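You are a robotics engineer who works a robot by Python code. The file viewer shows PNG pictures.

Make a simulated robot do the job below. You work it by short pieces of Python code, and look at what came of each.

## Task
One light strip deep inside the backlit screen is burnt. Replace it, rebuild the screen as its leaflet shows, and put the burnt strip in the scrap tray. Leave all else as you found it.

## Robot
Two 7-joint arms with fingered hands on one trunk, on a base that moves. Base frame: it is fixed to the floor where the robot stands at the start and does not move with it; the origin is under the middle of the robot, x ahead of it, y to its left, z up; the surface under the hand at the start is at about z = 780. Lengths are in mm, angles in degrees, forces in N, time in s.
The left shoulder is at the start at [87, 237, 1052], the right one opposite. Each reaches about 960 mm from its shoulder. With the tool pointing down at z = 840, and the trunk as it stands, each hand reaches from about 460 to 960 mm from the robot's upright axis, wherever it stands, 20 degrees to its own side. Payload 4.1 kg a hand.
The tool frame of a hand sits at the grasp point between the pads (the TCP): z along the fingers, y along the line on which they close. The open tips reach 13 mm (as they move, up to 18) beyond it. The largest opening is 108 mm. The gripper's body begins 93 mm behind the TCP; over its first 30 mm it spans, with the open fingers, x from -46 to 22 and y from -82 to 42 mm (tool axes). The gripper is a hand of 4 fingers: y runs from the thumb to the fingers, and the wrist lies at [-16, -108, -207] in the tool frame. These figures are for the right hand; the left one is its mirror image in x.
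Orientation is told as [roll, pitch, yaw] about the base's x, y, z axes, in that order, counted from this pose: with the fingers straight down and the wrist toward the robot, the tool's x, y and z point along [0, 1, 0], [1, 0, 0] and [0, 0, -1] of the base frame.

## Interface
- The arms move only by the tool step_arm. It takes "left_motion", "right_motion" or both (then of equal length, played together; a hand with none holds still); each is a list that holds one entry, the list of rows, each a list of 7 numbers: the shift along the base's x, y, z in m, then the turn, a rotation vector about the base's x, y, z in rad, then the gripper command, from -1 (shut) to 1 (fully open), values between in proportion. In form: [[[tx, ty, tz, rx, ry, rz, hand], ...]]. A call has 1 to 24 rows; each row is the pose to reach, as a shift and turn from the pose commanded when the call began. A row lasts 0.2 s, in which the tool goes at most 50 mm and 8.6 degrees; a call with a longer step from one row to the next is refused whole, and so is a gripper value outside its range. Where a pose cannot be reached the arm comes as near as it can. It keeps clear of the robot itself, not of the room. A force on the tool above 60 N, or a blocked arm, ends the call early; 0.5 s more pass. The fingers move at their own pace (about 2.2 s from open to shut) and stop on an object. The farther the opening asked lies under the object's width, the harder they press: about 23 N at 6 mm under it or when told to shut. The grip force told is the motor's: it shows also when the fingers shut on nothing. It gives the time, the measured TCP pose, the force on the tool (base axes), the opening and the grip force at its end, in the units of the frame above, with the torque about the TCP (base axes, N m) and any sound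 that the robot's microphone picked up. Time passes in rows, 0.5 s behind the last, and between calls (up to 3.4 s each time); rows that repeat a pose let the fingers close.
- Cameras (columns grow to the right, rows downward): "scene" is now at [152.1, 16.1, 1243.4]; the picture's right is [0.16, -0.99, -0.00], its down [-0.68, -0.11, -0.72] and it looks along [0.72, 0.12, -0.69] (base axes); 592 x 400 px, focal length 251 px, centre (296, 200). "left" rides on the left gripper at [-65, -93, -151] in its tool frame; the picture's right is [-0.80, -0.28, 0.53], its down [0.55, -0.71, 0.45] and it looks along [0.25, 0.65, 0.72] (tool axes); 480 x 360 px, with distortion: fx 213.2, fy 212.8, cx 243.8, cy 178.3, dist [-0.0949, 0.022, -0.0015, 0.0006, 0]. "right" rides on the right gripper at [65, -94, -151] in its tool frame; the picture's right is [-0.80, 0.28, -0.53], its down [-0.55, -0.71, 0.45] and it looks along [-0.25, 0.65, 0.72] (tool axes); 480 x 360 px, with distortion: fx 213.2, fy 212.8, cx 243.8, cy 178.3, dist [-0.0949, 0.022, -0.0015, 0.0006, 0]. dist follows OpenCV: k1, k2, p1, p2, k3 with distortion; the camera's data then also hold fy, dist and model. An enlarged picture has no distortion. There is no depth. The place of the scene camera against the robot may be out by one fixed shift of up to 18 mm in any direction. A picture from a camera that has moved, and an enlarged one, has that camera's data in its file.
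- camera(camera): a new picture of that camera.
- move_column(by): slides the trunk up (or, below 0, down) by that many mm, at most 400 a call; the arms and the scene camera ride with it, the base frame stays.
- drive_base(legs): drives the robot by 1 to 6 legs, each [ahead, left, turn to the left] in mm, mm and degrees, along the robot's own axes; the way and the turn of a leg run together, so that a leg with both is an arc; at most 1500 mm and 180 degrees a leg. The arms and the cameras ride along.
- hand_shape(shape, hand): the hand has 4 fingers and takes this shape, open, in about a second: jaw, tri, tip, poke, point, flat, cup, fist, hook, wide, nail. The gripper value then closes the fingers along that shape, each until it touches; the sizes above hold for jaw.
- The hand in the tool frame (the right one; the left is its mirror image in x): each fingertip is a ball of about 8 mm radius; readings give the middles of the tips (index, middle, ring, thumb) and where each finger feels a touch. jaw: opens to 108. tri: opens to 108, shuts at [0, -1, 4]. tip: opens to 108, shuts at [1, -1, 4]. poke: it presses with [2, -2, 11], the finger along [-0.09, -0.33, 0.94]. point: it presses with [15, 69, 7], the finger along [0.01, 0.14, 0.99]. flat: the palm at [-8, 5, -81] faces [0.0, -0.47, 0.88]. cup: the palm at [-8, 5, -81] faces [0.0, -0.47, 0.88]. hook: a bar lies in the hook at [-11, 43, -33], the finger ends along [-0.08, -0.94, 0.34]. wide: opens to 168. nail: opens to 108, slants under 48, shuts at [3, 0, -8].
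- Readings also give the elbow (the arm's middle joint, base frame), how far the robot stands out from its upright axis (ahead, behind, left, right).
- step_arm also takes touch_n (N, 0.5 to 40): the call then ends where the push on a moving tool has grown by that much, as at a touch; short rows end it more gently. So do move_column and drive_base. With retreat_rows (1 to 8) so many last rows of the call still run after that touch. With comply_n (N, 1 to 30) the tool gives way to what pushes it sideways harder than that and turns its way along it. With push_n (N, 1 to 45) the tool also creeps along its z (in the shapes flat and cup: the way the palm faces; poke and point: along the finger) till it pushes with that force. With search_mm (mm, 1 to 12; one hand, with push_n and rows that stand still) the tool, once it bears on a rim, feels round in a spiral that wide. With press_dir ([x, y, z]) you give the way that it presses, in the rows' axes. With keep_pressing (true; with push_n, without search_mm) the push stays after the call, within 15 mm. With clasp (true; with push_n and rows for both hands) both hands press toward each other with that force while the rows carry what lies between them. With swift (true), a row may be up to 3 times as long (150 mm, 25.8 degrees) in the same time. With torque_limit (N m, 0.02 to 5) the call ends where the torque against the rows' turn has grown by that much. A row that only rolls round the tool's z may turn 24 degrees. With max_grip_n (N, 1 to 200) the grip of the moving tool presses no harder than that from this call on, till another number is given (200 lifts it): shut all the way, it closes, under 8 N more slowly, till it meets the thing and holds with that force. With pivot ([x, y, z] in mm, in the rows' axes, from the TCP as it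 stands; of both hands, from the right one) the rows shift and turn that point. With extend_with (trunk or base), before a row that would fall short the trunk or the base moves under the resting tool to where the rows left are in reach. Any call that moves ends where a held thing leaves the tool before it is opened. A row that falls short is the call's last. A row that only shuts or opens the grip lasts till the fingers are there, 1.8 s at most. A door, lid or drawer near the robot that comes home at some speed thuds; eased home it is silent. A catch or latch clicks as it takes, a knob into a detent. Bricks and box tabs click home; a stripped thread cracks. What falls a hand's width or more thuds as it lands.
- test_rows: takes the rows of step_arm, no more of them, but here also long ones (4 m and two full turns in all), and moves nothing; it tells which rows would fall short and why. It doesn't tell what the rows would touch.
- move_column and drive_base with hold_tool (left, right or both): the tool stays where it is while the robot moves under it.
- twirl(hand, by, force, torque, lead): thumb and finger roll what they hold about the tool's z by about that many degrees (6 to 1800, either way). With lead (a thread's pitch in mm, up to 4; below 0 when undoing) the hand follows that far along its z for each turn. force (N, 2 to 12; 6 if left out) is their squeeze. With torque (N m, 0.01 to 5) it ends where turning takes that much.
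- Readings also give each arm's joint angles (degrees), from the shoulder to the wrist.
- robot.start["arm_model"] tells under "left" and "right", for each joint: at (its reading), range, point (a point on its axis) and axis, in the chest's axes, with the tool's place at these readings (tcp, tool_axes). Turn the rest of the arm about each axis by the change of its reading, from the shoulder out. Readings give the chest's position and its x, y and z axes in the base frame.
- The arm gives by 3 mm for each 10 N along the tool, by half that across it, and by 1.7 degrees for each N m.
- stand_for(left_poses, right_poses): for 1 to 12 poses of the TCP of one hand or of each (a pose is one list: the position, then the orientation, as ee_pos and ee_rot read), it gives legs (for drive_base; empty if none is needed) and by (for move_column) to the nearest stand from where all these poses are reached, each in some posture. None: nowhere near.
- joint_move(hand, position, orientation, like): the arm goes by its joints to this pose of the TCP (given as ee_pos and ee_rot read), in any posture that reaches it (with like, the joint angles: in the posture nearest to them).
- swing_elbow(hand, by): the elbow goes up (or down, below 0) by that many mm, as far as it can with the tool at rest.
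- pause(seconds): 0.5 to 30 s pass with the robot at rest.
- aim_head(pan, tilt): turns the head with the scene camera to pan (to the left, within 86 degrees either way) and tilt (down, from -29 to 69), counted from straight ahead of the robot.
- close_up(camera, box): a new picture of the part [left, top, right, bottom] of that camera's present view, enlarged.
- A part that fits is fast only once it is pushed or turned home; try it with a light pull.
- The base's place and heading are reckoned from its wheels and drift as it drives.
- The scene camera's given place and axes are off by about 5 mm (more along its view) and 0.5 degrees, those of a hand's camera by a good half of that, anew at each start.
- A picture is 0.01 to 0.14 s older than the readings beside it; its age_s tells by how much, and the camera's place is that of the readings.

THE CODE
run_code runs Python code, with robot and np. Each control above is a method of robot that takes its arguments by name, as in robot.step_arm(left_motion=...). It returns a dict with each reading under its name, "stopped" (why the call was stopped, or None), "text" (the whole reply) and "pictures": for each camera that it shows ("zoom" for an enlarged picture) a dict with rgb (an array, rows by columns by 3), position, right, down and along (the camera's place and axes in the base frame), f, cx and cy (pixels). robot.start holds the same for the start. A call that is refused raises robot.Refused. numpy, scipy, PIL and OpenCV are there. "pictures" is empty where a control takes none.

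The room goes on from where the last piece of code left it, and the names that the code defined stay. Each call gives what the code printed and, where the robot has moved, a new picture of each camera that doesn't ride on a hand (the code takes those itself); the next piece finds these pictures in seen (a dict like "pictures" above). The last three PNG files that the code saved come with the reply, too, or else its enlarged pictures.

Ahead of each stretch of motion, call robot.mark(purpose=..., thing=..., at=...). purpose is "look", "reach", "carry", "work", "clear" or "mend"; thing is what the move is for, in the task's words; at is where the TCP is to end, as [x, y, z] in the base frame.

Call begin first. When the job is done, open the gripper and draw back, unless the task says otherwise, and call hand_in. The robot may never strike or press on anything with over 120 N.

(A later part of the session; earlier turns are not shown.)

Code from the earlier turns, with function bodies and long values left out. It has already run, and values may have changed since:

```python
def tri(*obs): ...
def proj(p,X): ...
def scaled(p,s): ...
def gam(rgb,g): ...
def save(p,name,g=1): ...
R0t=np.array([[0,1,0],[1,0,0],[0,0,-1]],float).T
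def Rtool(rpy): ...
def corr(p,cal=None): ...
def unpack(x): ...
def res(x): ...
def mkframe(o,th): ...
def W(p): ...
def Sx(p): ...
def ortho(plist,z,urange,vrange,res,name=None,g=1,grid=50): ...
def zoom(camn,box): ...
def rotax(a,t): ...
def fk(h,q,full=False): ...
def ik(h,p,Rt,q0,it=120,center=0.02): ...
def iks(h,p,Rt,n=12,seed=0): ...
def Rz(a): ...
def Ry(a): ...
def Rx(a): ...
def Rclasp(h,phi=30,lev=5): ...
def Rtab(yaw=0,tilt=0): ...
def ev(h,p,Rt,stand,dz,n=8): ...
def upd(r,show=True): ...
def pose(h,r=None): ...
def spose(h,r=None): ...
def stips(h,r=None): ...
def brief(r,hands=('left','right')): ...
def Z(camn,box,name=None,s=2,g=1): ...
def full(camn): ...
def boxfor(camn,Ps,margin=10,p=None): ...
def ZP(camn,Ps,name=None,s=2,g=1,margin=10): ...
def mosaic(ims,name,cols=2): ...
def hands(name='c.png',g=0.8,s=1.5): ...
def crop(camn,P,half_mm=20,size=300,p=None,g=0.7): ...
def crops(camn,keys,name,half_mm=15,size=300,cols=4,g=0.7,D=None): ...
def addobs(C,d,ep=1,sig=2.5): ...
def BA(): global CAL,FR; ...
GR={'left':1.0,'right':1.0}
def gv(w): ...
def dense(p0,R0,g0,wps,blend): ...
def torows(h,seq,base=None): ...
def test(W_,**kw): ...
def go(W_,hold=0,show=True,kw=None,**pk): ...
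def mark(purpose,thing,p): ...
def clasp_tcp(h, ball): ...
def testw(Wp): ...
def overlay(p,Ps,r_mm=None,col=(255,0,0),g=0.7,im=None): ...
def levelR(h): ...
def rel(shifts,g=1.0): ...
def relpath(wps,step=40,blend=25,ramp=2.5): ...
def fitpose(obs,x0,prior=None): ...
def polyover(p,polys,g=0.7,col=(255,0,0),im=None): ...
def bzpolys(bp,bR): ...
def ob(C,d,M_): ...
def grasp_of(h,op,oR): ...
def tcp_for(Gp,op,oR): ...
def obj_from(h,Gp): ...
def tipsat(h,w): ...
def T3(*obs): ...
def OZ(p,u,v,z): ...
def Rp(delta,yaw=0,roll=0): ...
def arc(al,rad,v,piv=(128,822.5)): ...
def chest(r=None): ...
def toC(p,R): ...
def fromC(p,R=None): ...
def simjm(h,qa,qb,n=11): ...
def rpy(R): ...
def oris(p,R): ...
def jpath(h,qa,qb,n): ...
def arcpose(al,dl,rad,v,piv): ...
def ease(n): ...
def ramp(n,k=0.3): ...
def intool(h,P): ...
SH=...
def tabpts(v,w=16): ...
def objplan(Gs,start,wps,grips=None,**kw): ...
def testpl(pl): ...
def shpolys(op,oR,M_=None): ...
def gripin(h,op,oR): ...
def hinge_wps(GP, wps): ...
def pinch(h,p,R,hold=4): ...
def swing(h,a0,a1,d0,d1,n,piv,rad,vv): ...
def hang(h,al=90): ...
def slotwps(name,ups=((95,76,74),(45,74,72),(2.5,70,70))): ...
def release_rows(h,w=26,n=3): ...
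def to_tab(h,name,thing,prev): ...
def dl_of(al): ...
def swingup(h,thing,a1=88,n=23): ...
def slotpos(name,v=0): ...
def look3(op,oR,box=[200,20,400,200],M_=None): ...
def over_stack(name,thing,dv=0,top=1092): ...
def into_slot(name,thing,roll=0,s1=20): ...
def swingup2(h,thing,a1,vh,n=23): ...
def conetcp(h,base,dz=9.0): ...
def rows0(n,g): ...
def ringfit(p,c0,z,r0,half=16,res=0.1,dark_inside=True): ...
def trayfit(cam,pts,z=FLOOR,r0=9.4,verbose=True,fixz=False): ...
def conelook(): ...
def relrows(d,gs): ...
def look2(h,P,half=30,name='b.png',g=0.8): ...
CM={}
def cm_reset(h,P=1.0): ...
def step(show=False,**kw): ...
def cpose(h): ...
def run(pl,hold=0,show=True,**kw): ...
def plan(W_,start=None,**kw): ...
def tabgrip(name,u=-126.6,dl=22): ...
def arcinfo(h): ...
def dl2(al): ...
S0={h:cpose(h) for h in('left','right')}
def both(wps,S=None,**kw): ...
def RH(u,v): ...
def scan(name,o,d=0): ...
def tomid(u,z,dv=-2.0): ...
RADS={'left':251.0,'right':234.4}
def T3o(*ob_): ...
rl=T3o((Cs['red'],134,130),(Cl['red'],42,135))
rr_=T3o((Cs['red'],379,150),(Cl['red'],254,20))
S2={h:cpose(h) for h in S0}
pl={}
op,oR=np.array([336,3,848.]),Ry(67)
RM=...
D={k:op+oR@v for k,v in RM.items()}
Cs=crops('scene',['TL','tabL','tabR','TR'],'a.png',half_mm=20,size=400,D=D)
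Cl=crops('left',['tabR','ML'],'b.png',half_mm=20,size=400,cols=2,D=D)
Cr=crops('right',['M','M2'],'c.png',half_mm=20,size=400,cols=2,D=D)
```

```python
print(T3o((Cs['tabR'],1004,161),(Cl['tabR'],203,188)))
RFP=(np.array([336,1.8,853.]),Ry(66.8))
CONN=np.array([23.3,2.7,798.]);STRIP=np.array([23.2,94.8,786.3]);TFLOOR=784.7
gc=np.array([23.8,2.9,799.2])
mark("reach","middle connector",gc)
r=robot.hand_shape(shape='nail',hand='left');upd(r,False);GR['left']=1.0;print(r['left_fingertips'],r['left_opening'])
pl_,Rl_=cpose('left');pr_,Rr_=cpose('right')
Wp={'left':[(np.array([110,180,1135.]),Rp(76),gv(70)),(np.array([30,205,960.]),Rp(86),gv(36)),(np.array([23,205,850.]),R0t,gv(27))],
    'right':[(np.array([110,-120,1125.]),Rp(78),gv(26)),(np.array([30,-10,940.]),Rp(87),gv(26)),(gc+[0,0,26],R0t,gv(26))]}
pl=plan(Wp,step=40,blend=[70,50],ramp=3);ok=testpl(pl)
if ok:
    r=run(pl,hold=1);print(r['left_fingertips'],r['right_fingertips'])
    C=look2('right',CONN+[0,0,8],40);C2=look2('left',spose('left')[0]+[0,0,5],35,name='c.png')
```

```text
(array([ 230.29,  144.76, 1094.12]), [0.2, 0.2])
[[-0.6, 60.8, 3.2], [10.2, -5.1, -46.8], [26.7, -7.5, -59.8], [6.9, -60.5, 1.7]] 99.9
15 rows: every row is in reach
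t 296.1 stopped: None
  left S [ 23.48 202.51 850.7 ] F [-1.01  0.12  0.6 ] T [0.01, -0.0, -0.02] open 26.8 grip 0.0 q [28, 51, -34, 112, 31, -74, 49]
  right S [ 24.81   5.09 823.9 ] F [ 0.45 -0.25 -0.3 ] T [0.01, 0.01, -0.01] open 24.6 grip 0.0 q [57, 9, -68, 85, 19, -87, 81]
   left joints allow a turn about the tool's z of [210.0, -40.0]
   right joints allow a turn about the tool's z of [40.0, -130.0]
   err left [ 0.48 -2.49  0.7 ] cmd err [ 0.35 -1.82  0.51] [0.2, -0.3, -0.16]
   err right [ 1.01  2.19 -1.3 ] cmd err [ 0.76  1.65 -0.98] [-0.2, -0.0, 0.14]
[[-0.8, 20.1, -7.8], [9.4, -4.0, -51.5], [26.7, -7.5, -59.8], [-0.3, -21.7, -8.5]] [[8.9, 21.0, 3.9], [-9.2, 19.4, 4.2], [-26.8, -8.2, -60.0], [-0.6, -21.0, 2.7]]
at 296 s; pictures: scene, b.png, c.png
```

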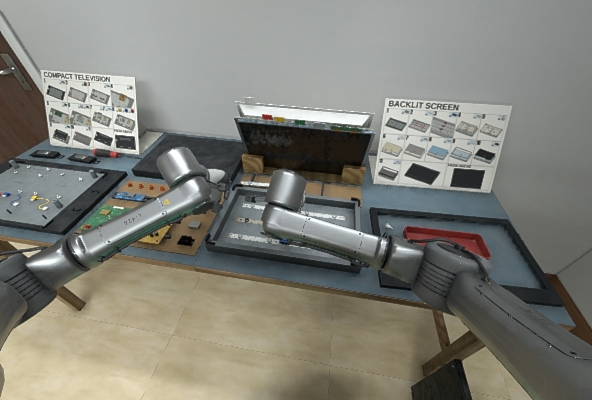

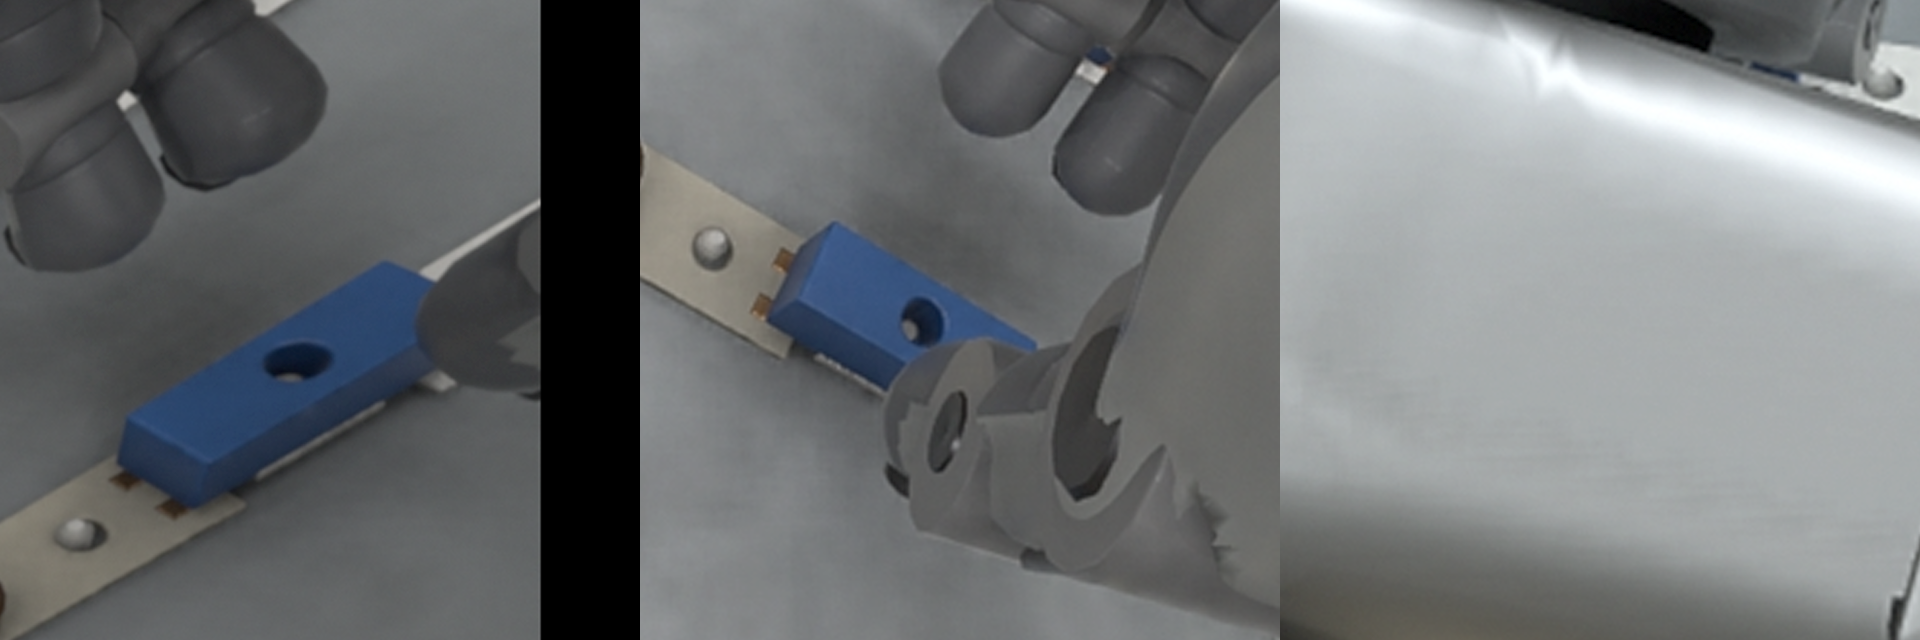

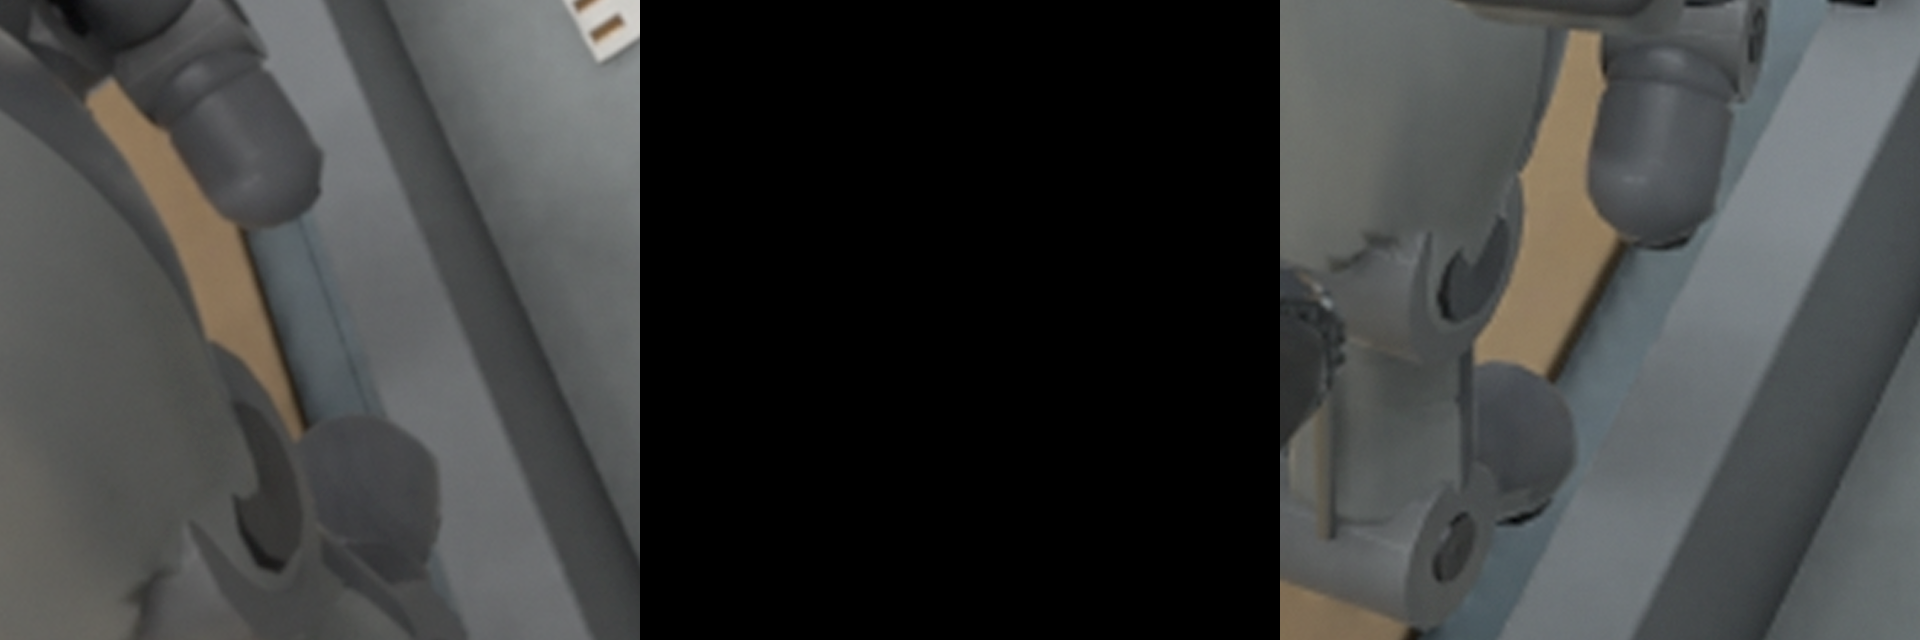

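```python
print(T3((C['left'],298,360),(C['right'],923-640,320)),OZ(C['right'],923-640,320,798),OZ(C['left'],298,360,798))
for c,px in (('right',(835-640,222)),('right',(800-640,294)),('right',(1036-640,344)),('left',(128,421)),('left',(203,462)),('left',(386,262))): print(c,OZ(C[c],*px,798))
print('pin',T3((C['left'],80,533),(C['right'],712-640,248)))
```

```text
(array([ 21.57,   6.55, 803.79]), [0.3, 0.3]) [ 24.79   4.4  798.  ] [ 23.99   2.76 798.  ]
right [ 30.27  20.52 798.  ]
right [ 19.34  20.75 798.  ]
right [ 30.18 -11.83 798.  ]
left [ 28.94  19.56 798.  ]
left [ 18.63  19.38 798.  ]
left [ 29.34 -12.93 798.  ]
pin (array([ 20.96,  32.3 , 793.15]), [0.0, 0.0])
at 296 s; pictures: none, as the robot has not moved
```

```python
gc=np.array([24.7,3.7,799.6])
r=go({'right':[(gc+[0,0,12],R0t,gv(22)),(gc,R0t,gv(18))]},step=12,blend=6,ramp=2,hold=1)
print(r.get('right_touch'))
if not r['stopped']:
    r=run({'right':[(gc,R0t,-1.0)]},hold=1,max_grip_n=18)
    print(r['right_fingertips'],r.get('right_touch'),stips('right')[[0,1,3]])
    C=look2('right',CONN+[0,0,2],35)
```

```text
t 297.5 stopped: None
  right S [ 23.74   4.07 800.9 ] F [ 0.38 -0.12 -0.2 ] T [-0.01, -0.04, 0.0] open 17.8 grip 0.0 q [56, 9, -70, 83, 18, -84, 82]
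   right joints allow a turn about the tool's z of [50.0, -130.0]
   err right [-0.96  0.37  1.3 ] cmd err [-0.42  0.16  0.57] [0.3, 0.2, 0.04]
None
t 298.5 stopped: None
  right S [ 24.7    3.13 799.7 ] F [-1.08  0.56  0.8 ] T [0.0, 0.0, 0.0] open 7.4 grip 18.3 q [56, 9, -70, 83, 18, -84, 82]
   right_touch [[10.2, 5.2, 3.9], [-8.4, 4.7, 4.4], None, [-0.3, -7.4, 3.1]]
   right joints allow a turn about the tool's z of [50.0, -130.0]
   err right [-0.   -0.57  0.1 ] cmd err [-0.   -0.18  0.03] [-0.1, -0.1, 0.04]
[[10.8, 10.2, 4.4], [-8.6, 10.1, 4.4], [-27.4, -9.0, -62.6], [-0.1, -11.7, 3.3]] [[10.2, 5.2, 3.9], [-8.4, 4.7, 4.4], None, [-0.3, -7.4, 3.1]] [[ 34.9   13.93 795.3 ]
 [ 34.81  -5.47 795.33]
 [ 13.     3.02 796.38]]
at 299 s; pictures: scene, b.png
```

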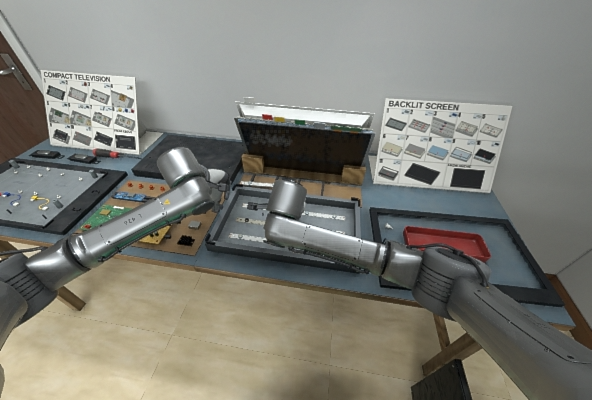

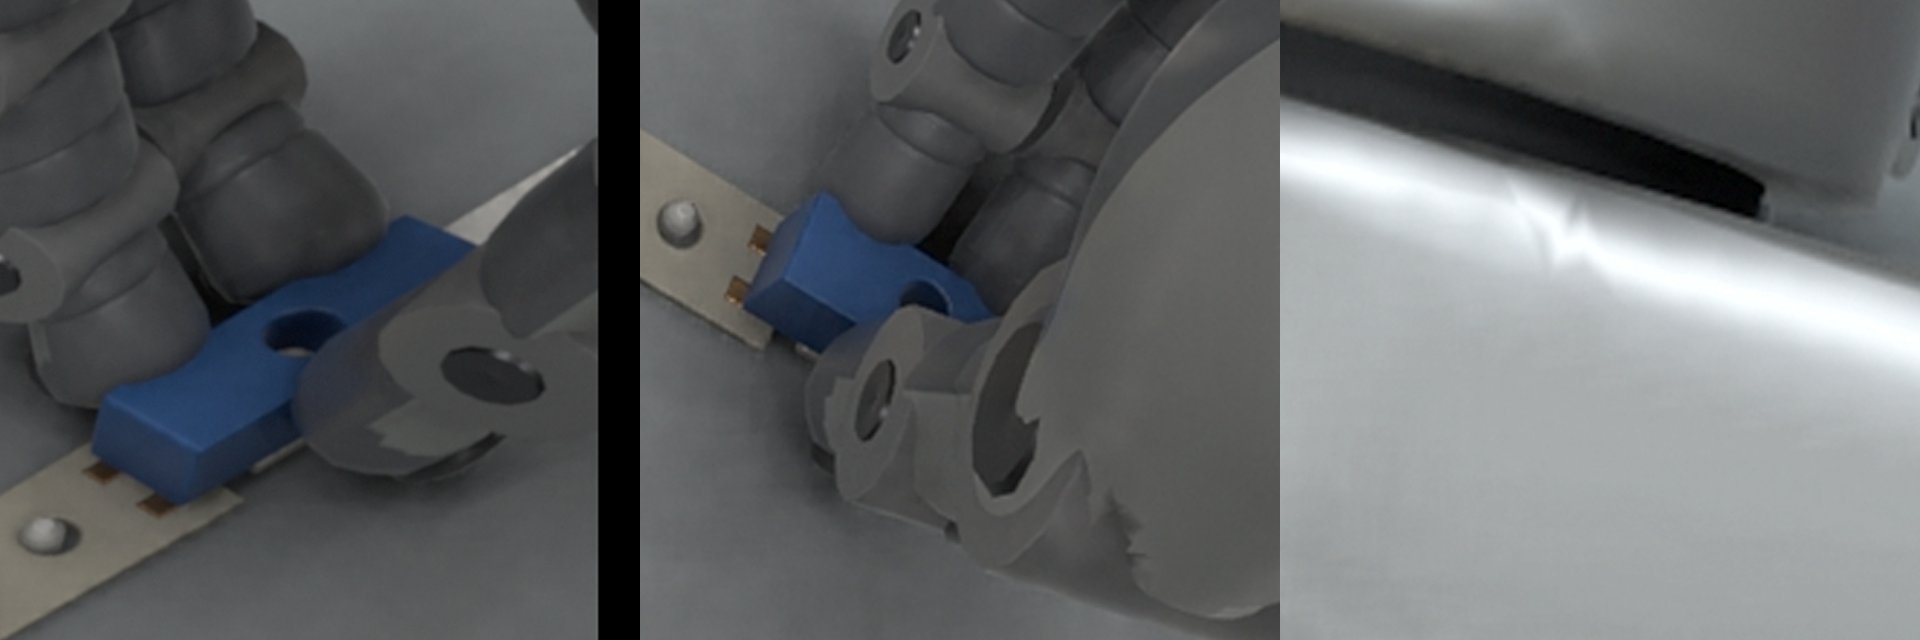

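```python
CONNGRIP=(spose('right')[0].copy(),spose('right')[1].copy(),CM['right'].copy());CONNPIC=C
mark("work","middle connector",gc+[0,0,7])
r=step(True,right_motion=rel([[0,0,2],[0,0,4.5],[0,0,7]],-1))
print(r['right_fingertips'],r.get('right_touch'))
C=look2('right',CONN+[0,0,2],35)
```

```text
t 299.6 stopped: None
  left S [ 23.42 202.32 850.6 ] F [ 0.6  -0.09 -0.7 ] T [0.0, 0.0, 0.0] open 26.8 grip 0.1 q [28, 51, -34, 112, 30, -74, 49]
  right S [ 24.47   3.41 806.7 ] F [ 0.54  0.04 -0.8 ] T [-0.01, 0.03, 0.02] open 6.5 grip 18.2 q [56, 9, -69, 84, 18, -85, 82]
   right_touch [[9.5, 5.6, 4.3], [-8.3, 4.9, 3.9], None, [0.1, -7.0, 3.7]]
   right joints allow a turn about the tool's z of [50.0, -130.0]
   heard pop
[[10.8, 10.2, 4.4], [-8.5, 10.7, 4.3], [-26.7, -4.7, -71.5], [-0.1, -11.7, 3.3]] [[9.5, 5.6, 4.3], [-8.3, 4.9, 3.9], None, [0.1, -7.0, 3.7]]
at 300 s; pictures: scene, b.png
```

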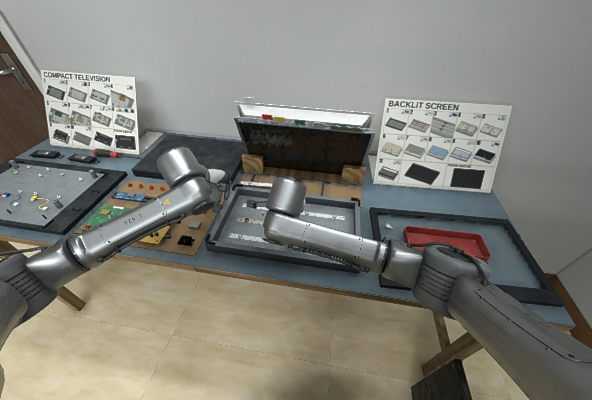

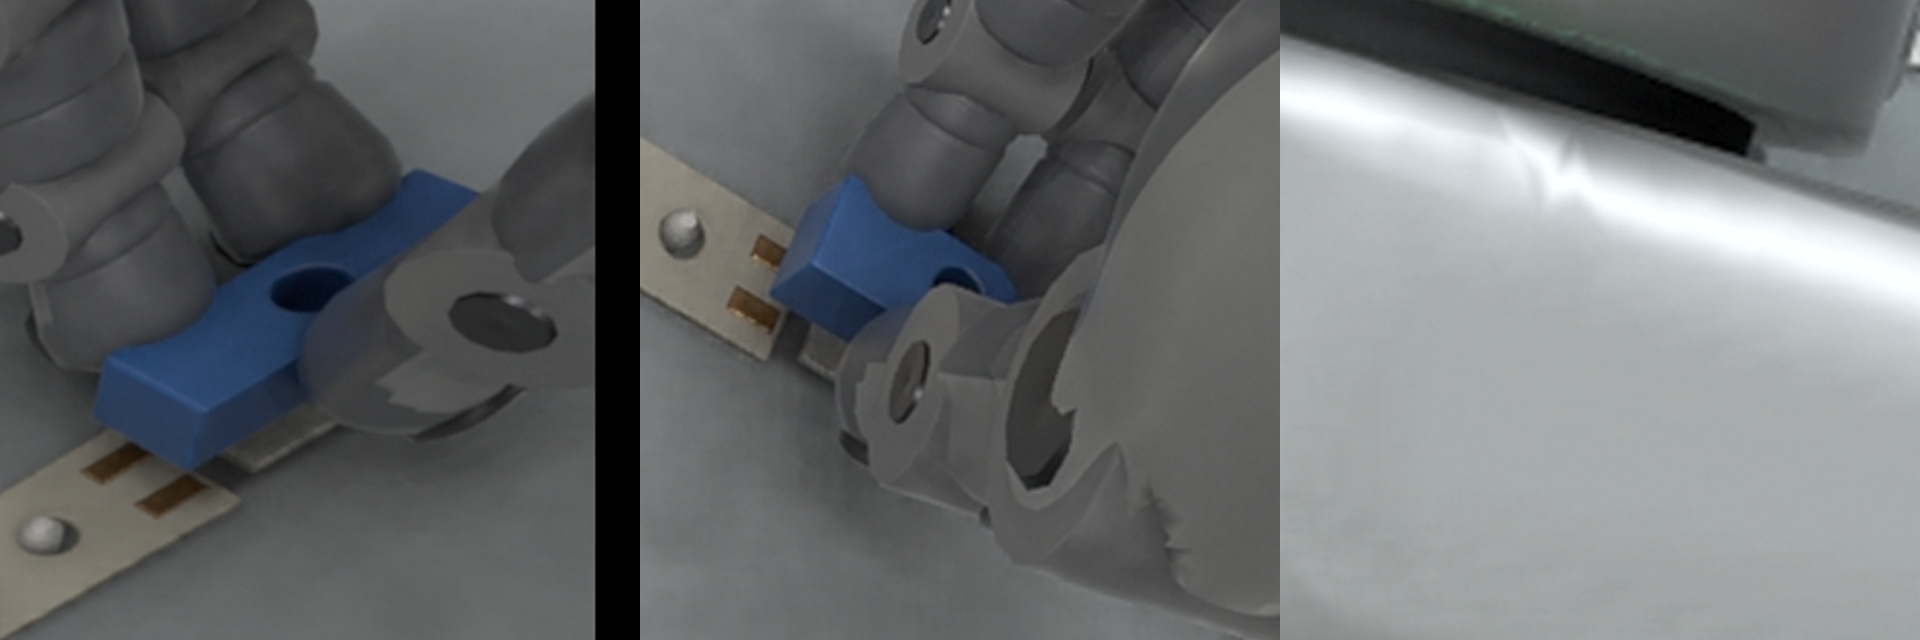

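```python
pr_,Rr_=cpose('right')
gs=np.array([24.2,110.5,806.])
mark("reach","burnt strip",gs+[0,0,-19])
Wp={'right':[(pr_+[0,0,22],R0t,-1.0),(np.array([20,-80,835.]),Rz(12)@R0t,-1.0),(np.array([18,-100,830.]),Rz(15)@R0t,-1.0)],
    'left':[(np.array([23,200,848.]),R0t,gv(27)),(gs+[0,12,28],R0t,gv(27)),(gs,R0t,gv(27))]}
pl=plan(Wp,step=22,blend=20,ramp=2.5);ok=testpl(pl)
if ok:
    r=run(pl,hold=1,max_grip_n=11);print(r['left_fingertips'],r['right_fingertips'],r.get('right_touch'))
    C2=look2('left',[28,105,800],45,name='c.png',g=0.7)
```

```text
9 rows: every row is in reach
t 302.1 stopped: None
  right S [  18.8  -101.92  829.8 ] F [0.28 0.54 0.9 ] T [0.01, 0.03, 0.0] open 5.7 grip 11.2 q [52, 27, -66, 102, 24, -77, 67]
  left S [ 24.62 111.47 805.4 ] F [-0.31 -0.64 -0.1 ] T [0.0, 0.01, 0.0] open 26.8 grip 0.1 q [30, 40, -42, 108, 21, -77, 55]
   right_touch [[9.2, 5.7, 3.9], [-8.9, 5.1, 3.9], None, [0.4, -6.2, 3.1]]
   left joints allow a turn about the tool's z of [220.0, -60.0]
   right joints allow a turn about the tool's z of [60.0, -160.0]
   err right [ 0.8  -1.92 -0.2 ] cmd err [ 0.34 -0.81 -0.08] [-0.03, 0.1, 0.04]
   err left [ 0.42  0.97 -0.6 ] cmd err [ 0.2   0.47 -0.29] [0.2, 0.4, -0.06]
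[[-0.8, 20.1, -7.8], [9.4, -4.0, -51.5], [26.7, -7.5, -59.8], [-0.3, -21.7, -8.5]] [[8.7, 10.5, 4.2], [-8.5, 10.7, 4.3], [-26.7, -4.7, -71.5], [0.4, -13.0, 3.9]] [[9.2, 5.7, 3.9], [-8.9, 5.1, 3.9], None, [0.4, -6.2, 3.1]]
at 302 s; pictures: scene, c.png
```

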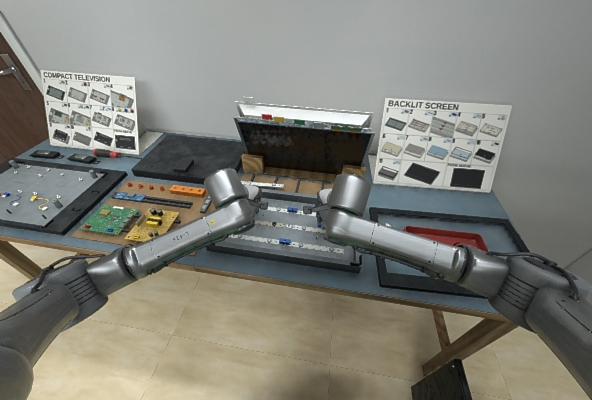

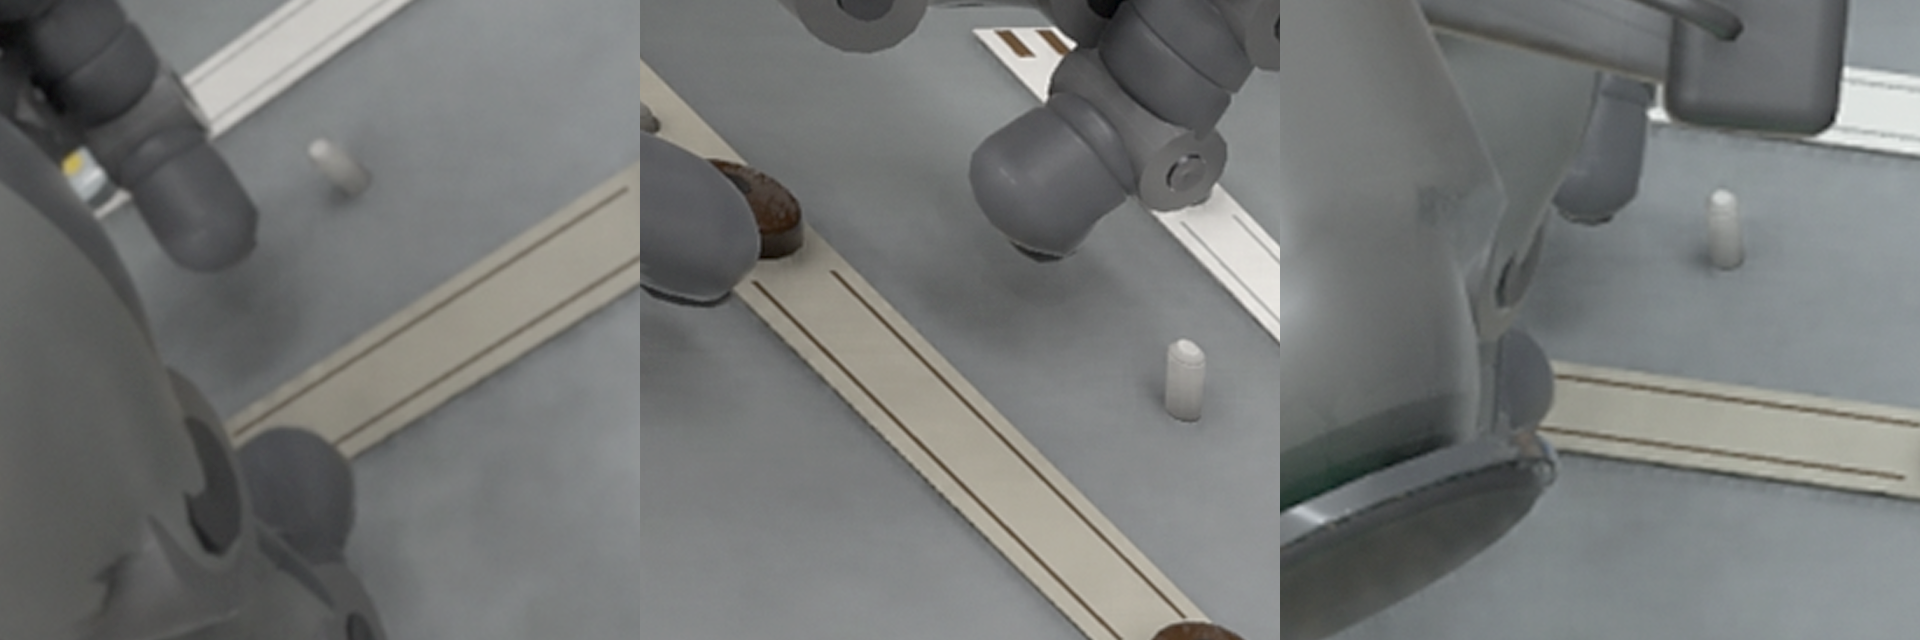

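```python
gs=np.array([24.2,110.0,789.])
r=go({'left':[(gs,R0t,gv(24))]},step=9,ramp=2)
if not r['stopped']:
    r=step(True,left_motion=rows0(4,gv(24)),push_n=3)
    print(r['left_fingertips'],r.get('left_touch'),stips('left')[[0,3]])
    C2=look2('left',[23.2,108,790],32,name='c.png',g=0.7)
```

```text
t 304.2 stopped: None
  left S [ 23.96 111.06 788.6 ] F [-0.19  0.38  0.4 ] T [0.0, 0.01, -0.01] open 24.1 grip 0.0 q [29, 39, -43, 107, 19, -75, 55]
   right_touch [[9.2, 5.1, 4.4], [-8.9, 4.3, 3.9], None, [0.6, -7.0, 3.6]]
   left joints allow a turn about the tool's z of [220.0, -90.0]
   err left [-0.24  1.06 -0.4 ] cmd err [-0.08  0.35 -0.13] [-0.4, -0.2, 0.54]
t 305.5 stopped: None
  left S [ 22.73 111.14 785.  ] F [-0.28 -0.22  2.2 ] T [-0.02, -0.06, 0.02] open 24.4 grip 0.1 q [29, 39, -43, 106, 18, -74, 55]
  right S [  18.8  -101.92  830.  ] F [ 0.1  -0.03  0.  ] T [-0.01, 0.0, -0.01] open 6.8 grip 11.1 q [52, 27, -66, 102, 24, -77, 67]
   left_mean force [0.12, -0.07, 0.66]
   left_touch [[-5.1, 16.5, 0.2], None, None, None]
   right_mean force [-0.36, 0.17, -0.02]
   right_touch [[8.8, 5.3, 4.5], [-8.9, 5.0, 4.1], None, [0.3, -7.0, 3.9]]
   left joints allow a turn about the tool's z of [220.0, -70.0]
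[[-1.8, 20.4, -7.9], [8.8, -3.8, -51.0], [26.3, -8.1, -58.9], [-0.2, -19.2, -9.2]] [[-5.1, 16.5, 0.2], None, None, None] [[ 43.11 109.59 792.98]
 [  3.5  110.82 794.13]]
at 305 s; pictures: scene, c.png
```

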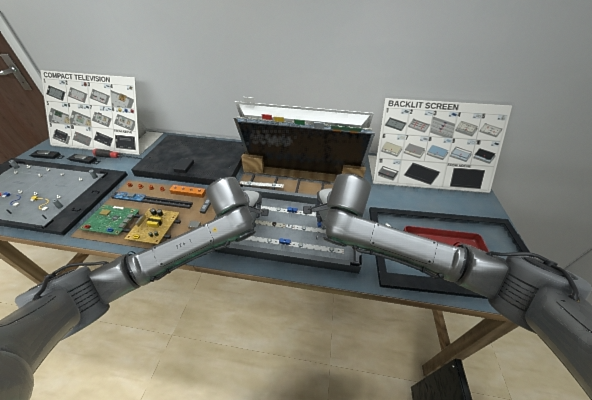

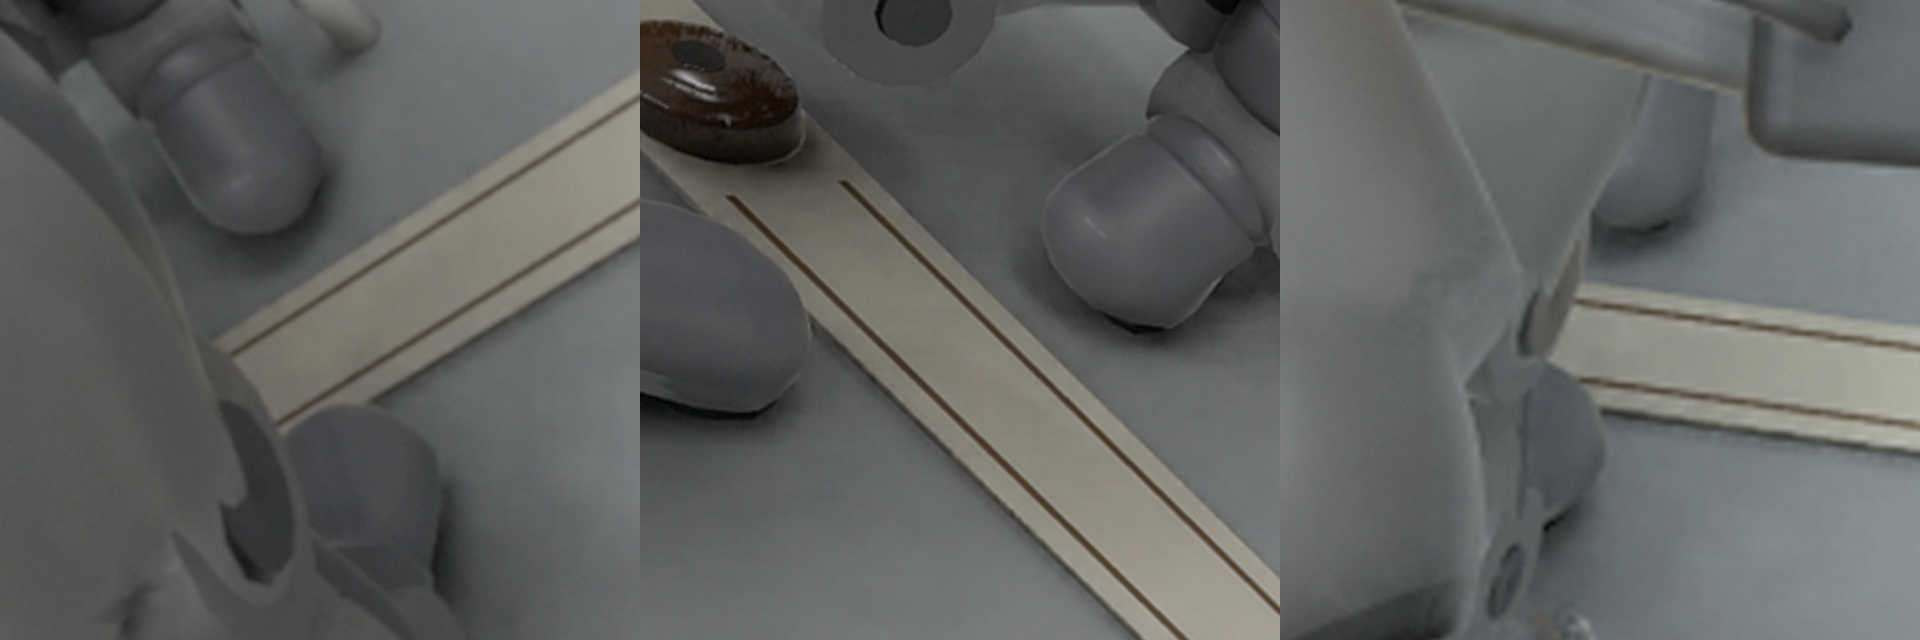

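```python
mark("work","burnt strip",[23.5,110,795])
r=step(True,left_motion=[[[0,0,0,0,0,0,gv(24)]]*2+[[0,0,0,0,0,0,-1]]*2],push_n=3,max_grip_n=8)
print(r['left_fingertips'],r.get('left_touch'),stips('left')[[0,3]])
C2=look2('left',[23.2,108,790],32,name='c.png',g=0.7)
```

```text
t 307.6 stopped: None
  left S [ 22.48 111.01 785.3 ] F [-0.18 -0.57  2.7 ] T [-0.02, -0.03, -0.03] open 8.4 grip 8.1 q [29, 39, -43, 106, 18, -74, 55]
  right S [  18.8  -101.92  830.1 ] F [-0.48  0.15 -0.3 ] T [-0.03, -0.01, 0.0] open 6.8 grip 11.2 q [52, 27, -66, 102, 24, -77, 67]
   left_mean force [0.21, 0.22, 2.99]
   left_touch [[0.8, 9.3, -0.2], None, None, [3.4, -7.6, 0.2]]
   right_mean force [-0.01, -0.11, 0.03]
   right_touch [[8.4, 5.1, 3.3], [-9.3, 5.4, 4.2], None, [-0.5, -7.4, 3.0]]
   left joints allow a turn about the tool's z of [220.0, -70.0]
[[-2.8, 12.2, -7.5], [9.2, -4.2, -59.2], [27.0, -7.9, -67.0], [-0.8, -13.2, -8.5]] [[0.8, 9.3, -0.2], None, None, [3.4, -7.6, 0.2]] [[ 34.67 108.38 792.86]
 [  9.25 110.14 793.76]]
at 308 s; pictures: scene, c.png
```

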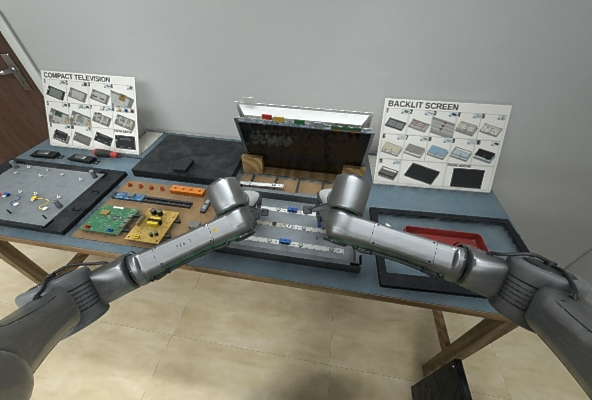

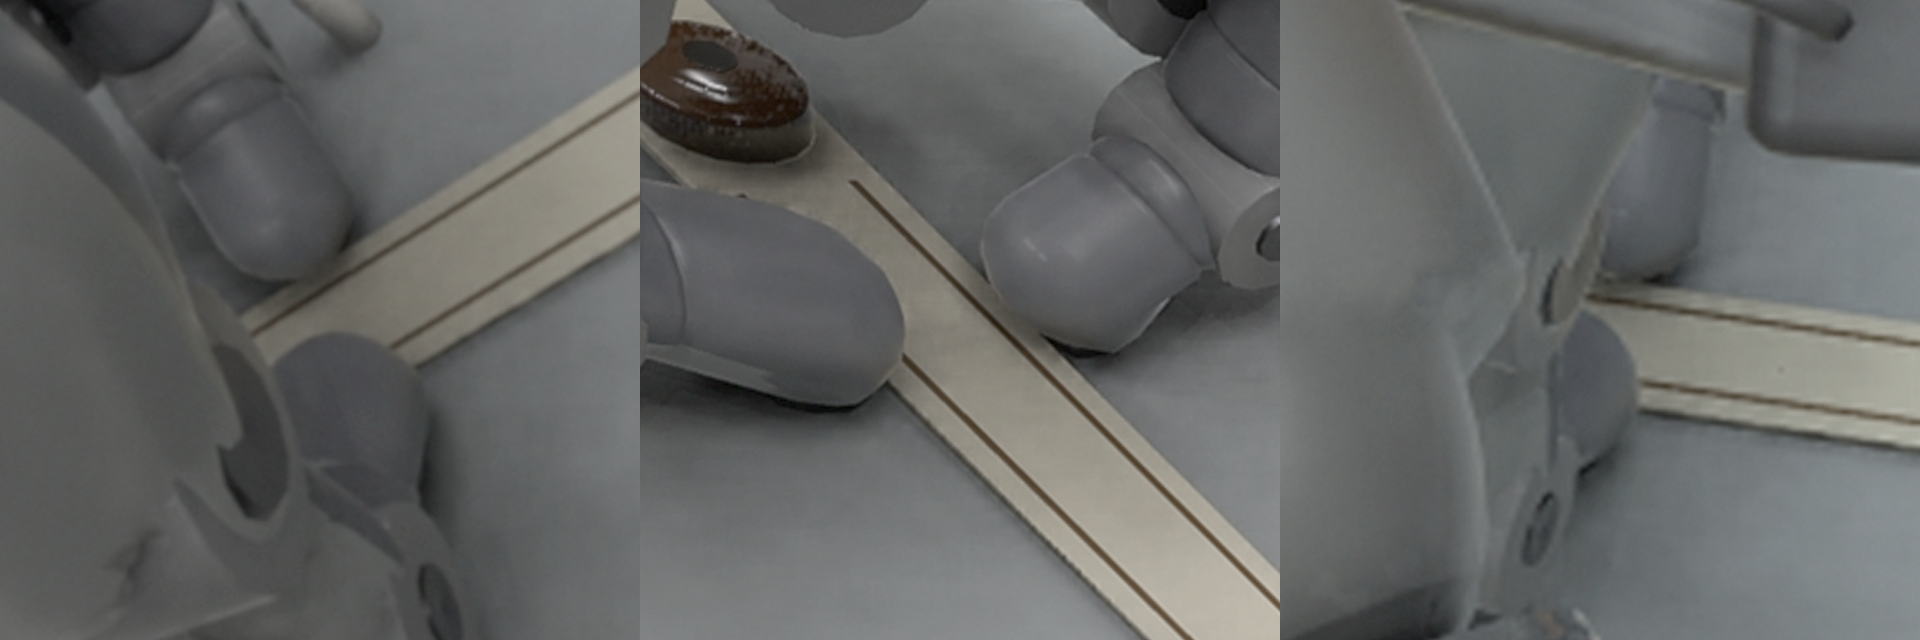

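```python
STRIPGRIP=(spose('left')[0].copy(),spose('left')[1].copy());STRIPPIC=C2
r=step(True,left_motion=rel([[0,0,0],[0,0,0],[0,0,0],[0,0,1.5],[0,0,3.2],[0,0,5]],-1),max_grip_n=16)
print(r['left_fingertips'],r.get('left_touch'),stips('left')[[0,3]])
C2=look2('left',[23.2,108,790],32,name='c.png',g=0.7)
```

```text
t 309.3 stopped: None
  left S [ 23.52 110.67 789.8 ] F [-0.51  0.06  0.5 ] T [-0.03, 0.01, 0.01] open 6.5 grip 16.4 q [29, 39, -43, 107, 19, -75, 55]
  right S [  18.86 -101.73  830.1 ] F [-0.53 -0.35  0.  ] T [0.01, 0.04, 0.03] open 6.4 grip 10.5 q [52, 27, -66, 102, 24, -77, 67]
   left_touch [[2.8, 9.0, -0.2], None, None, [4.5, -6.8, -0.2]]
   right_touch [[9.0, 5.5, 3.8], [-9.1, 5.4, 3.3], None, [0.3, -7.2, 3.6]]
   left joints allow a turn about the tool's z of [220.0, -90.0]
[[-2.0, 12.2, -6.9], [9.3, -2.3, -63.1], [27.9, -4.7, -71.0], [-1.0, -11.5, -7.7]] [[2.8, 9.0, -0.2], None, None, [4.5, -6.8, -0.2]] [[ 35.72 108.84 796.76]
 [ 12.   109.62 797.47]]
at 309 s; pictures: scene, c.png
```

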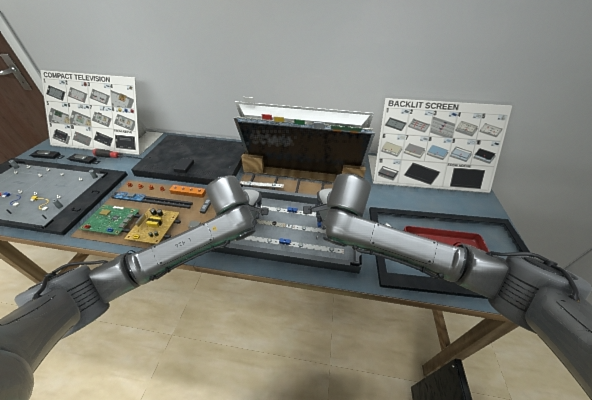

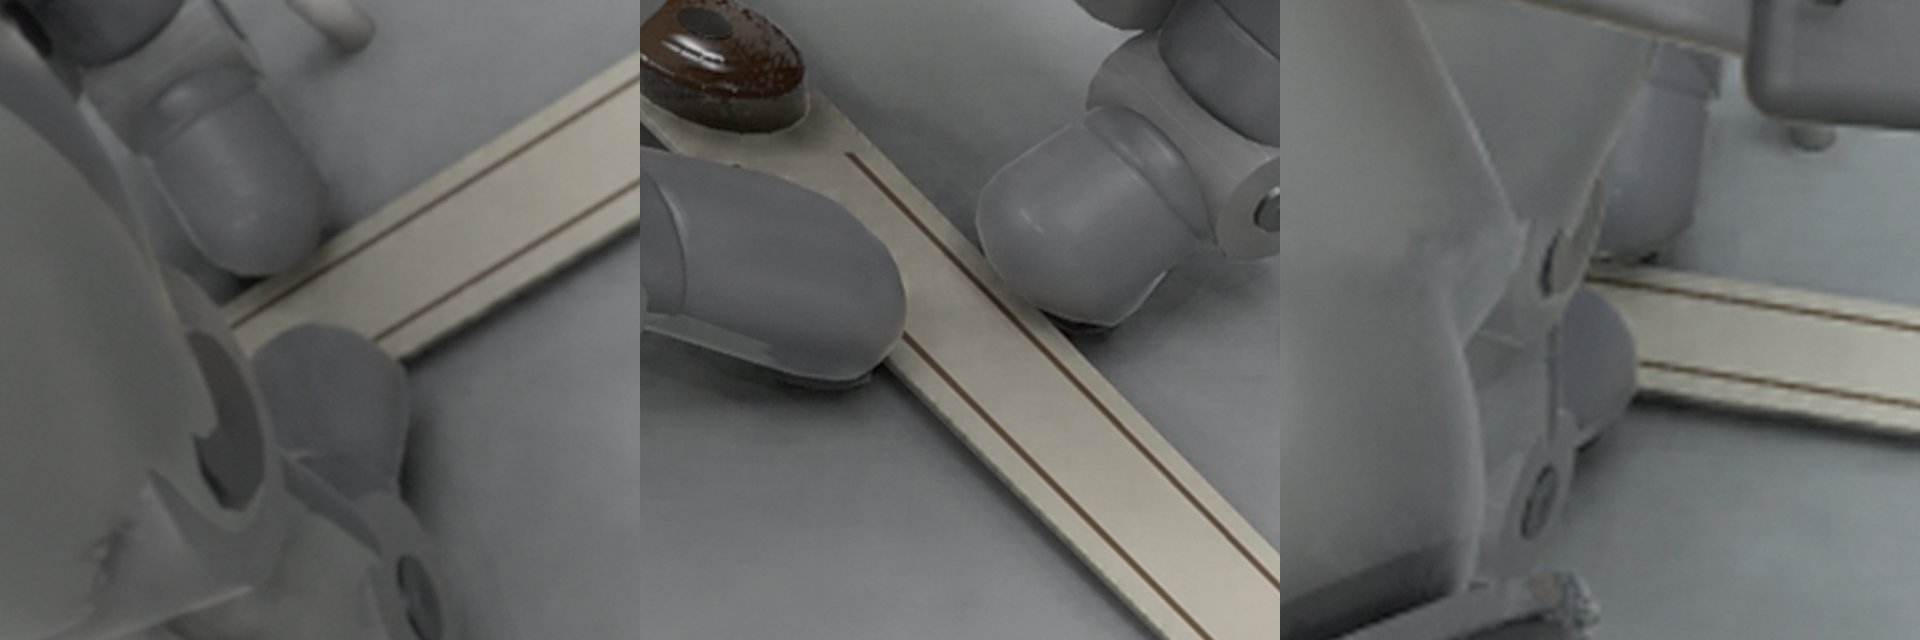

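```python
p,R=cpose('left')
mark("carry","burnt strip",[200,-25,797])
r=run({'left':[(p+[0,0,d],R,-1.0) for d in (4,11,19,26,30)]},max_grip_n=11)
print(r['left_fingertips'],r.get('left_touch'))
C2=look2('left',[23.2,85,810],95,name='c.png',g=0.7)
pp=ZP('scene',[[150,-130,790],[260,230,790],[150,230,790],[260,-130,790]],None,1)
ortho([zoom('scene',[232,160,300,205]),zoom('scene',[285,160,353,205])],793,(140,275),(-150,235),0.25,'a.png',g=0.8);
```

```text
t 310.3 stopped: stopped in row 3 (left hand): the held thing left the tool; the commanded pose is now the measured one
  left S [ 23.36 110.83 795.  ] F [0.25 0.13 0.5 ] T [0.05, -0.01, 0.0] open 0.1 grip 9.1 q [29, 39, -42, 108, 19, -76, 55]
   right_touch [[8.5, 5.2, 4.2], [-8.1, 4.4, 4.2], None, [0.1, -7.4, 3.2]]
   left joints allow a turn about the tool's z of [220.0, -110.0]
   stopped in row 3 (left hand) the held thing left the tool; the commanded pose is now the measured one
   err left [  0.36  -0.01 -25.05] cmd err [  0.36  -0.01 -25.05] [-0.0, 0.1, 0.0]
[[-2.7, 8.1, -6.3], [9.9, -3.5, -51.3], [27.1, -8.1, -60.2], [-2.1, -7.1, -8.1]] None
at 310 s; pictures: scene, c.png, a.png
```

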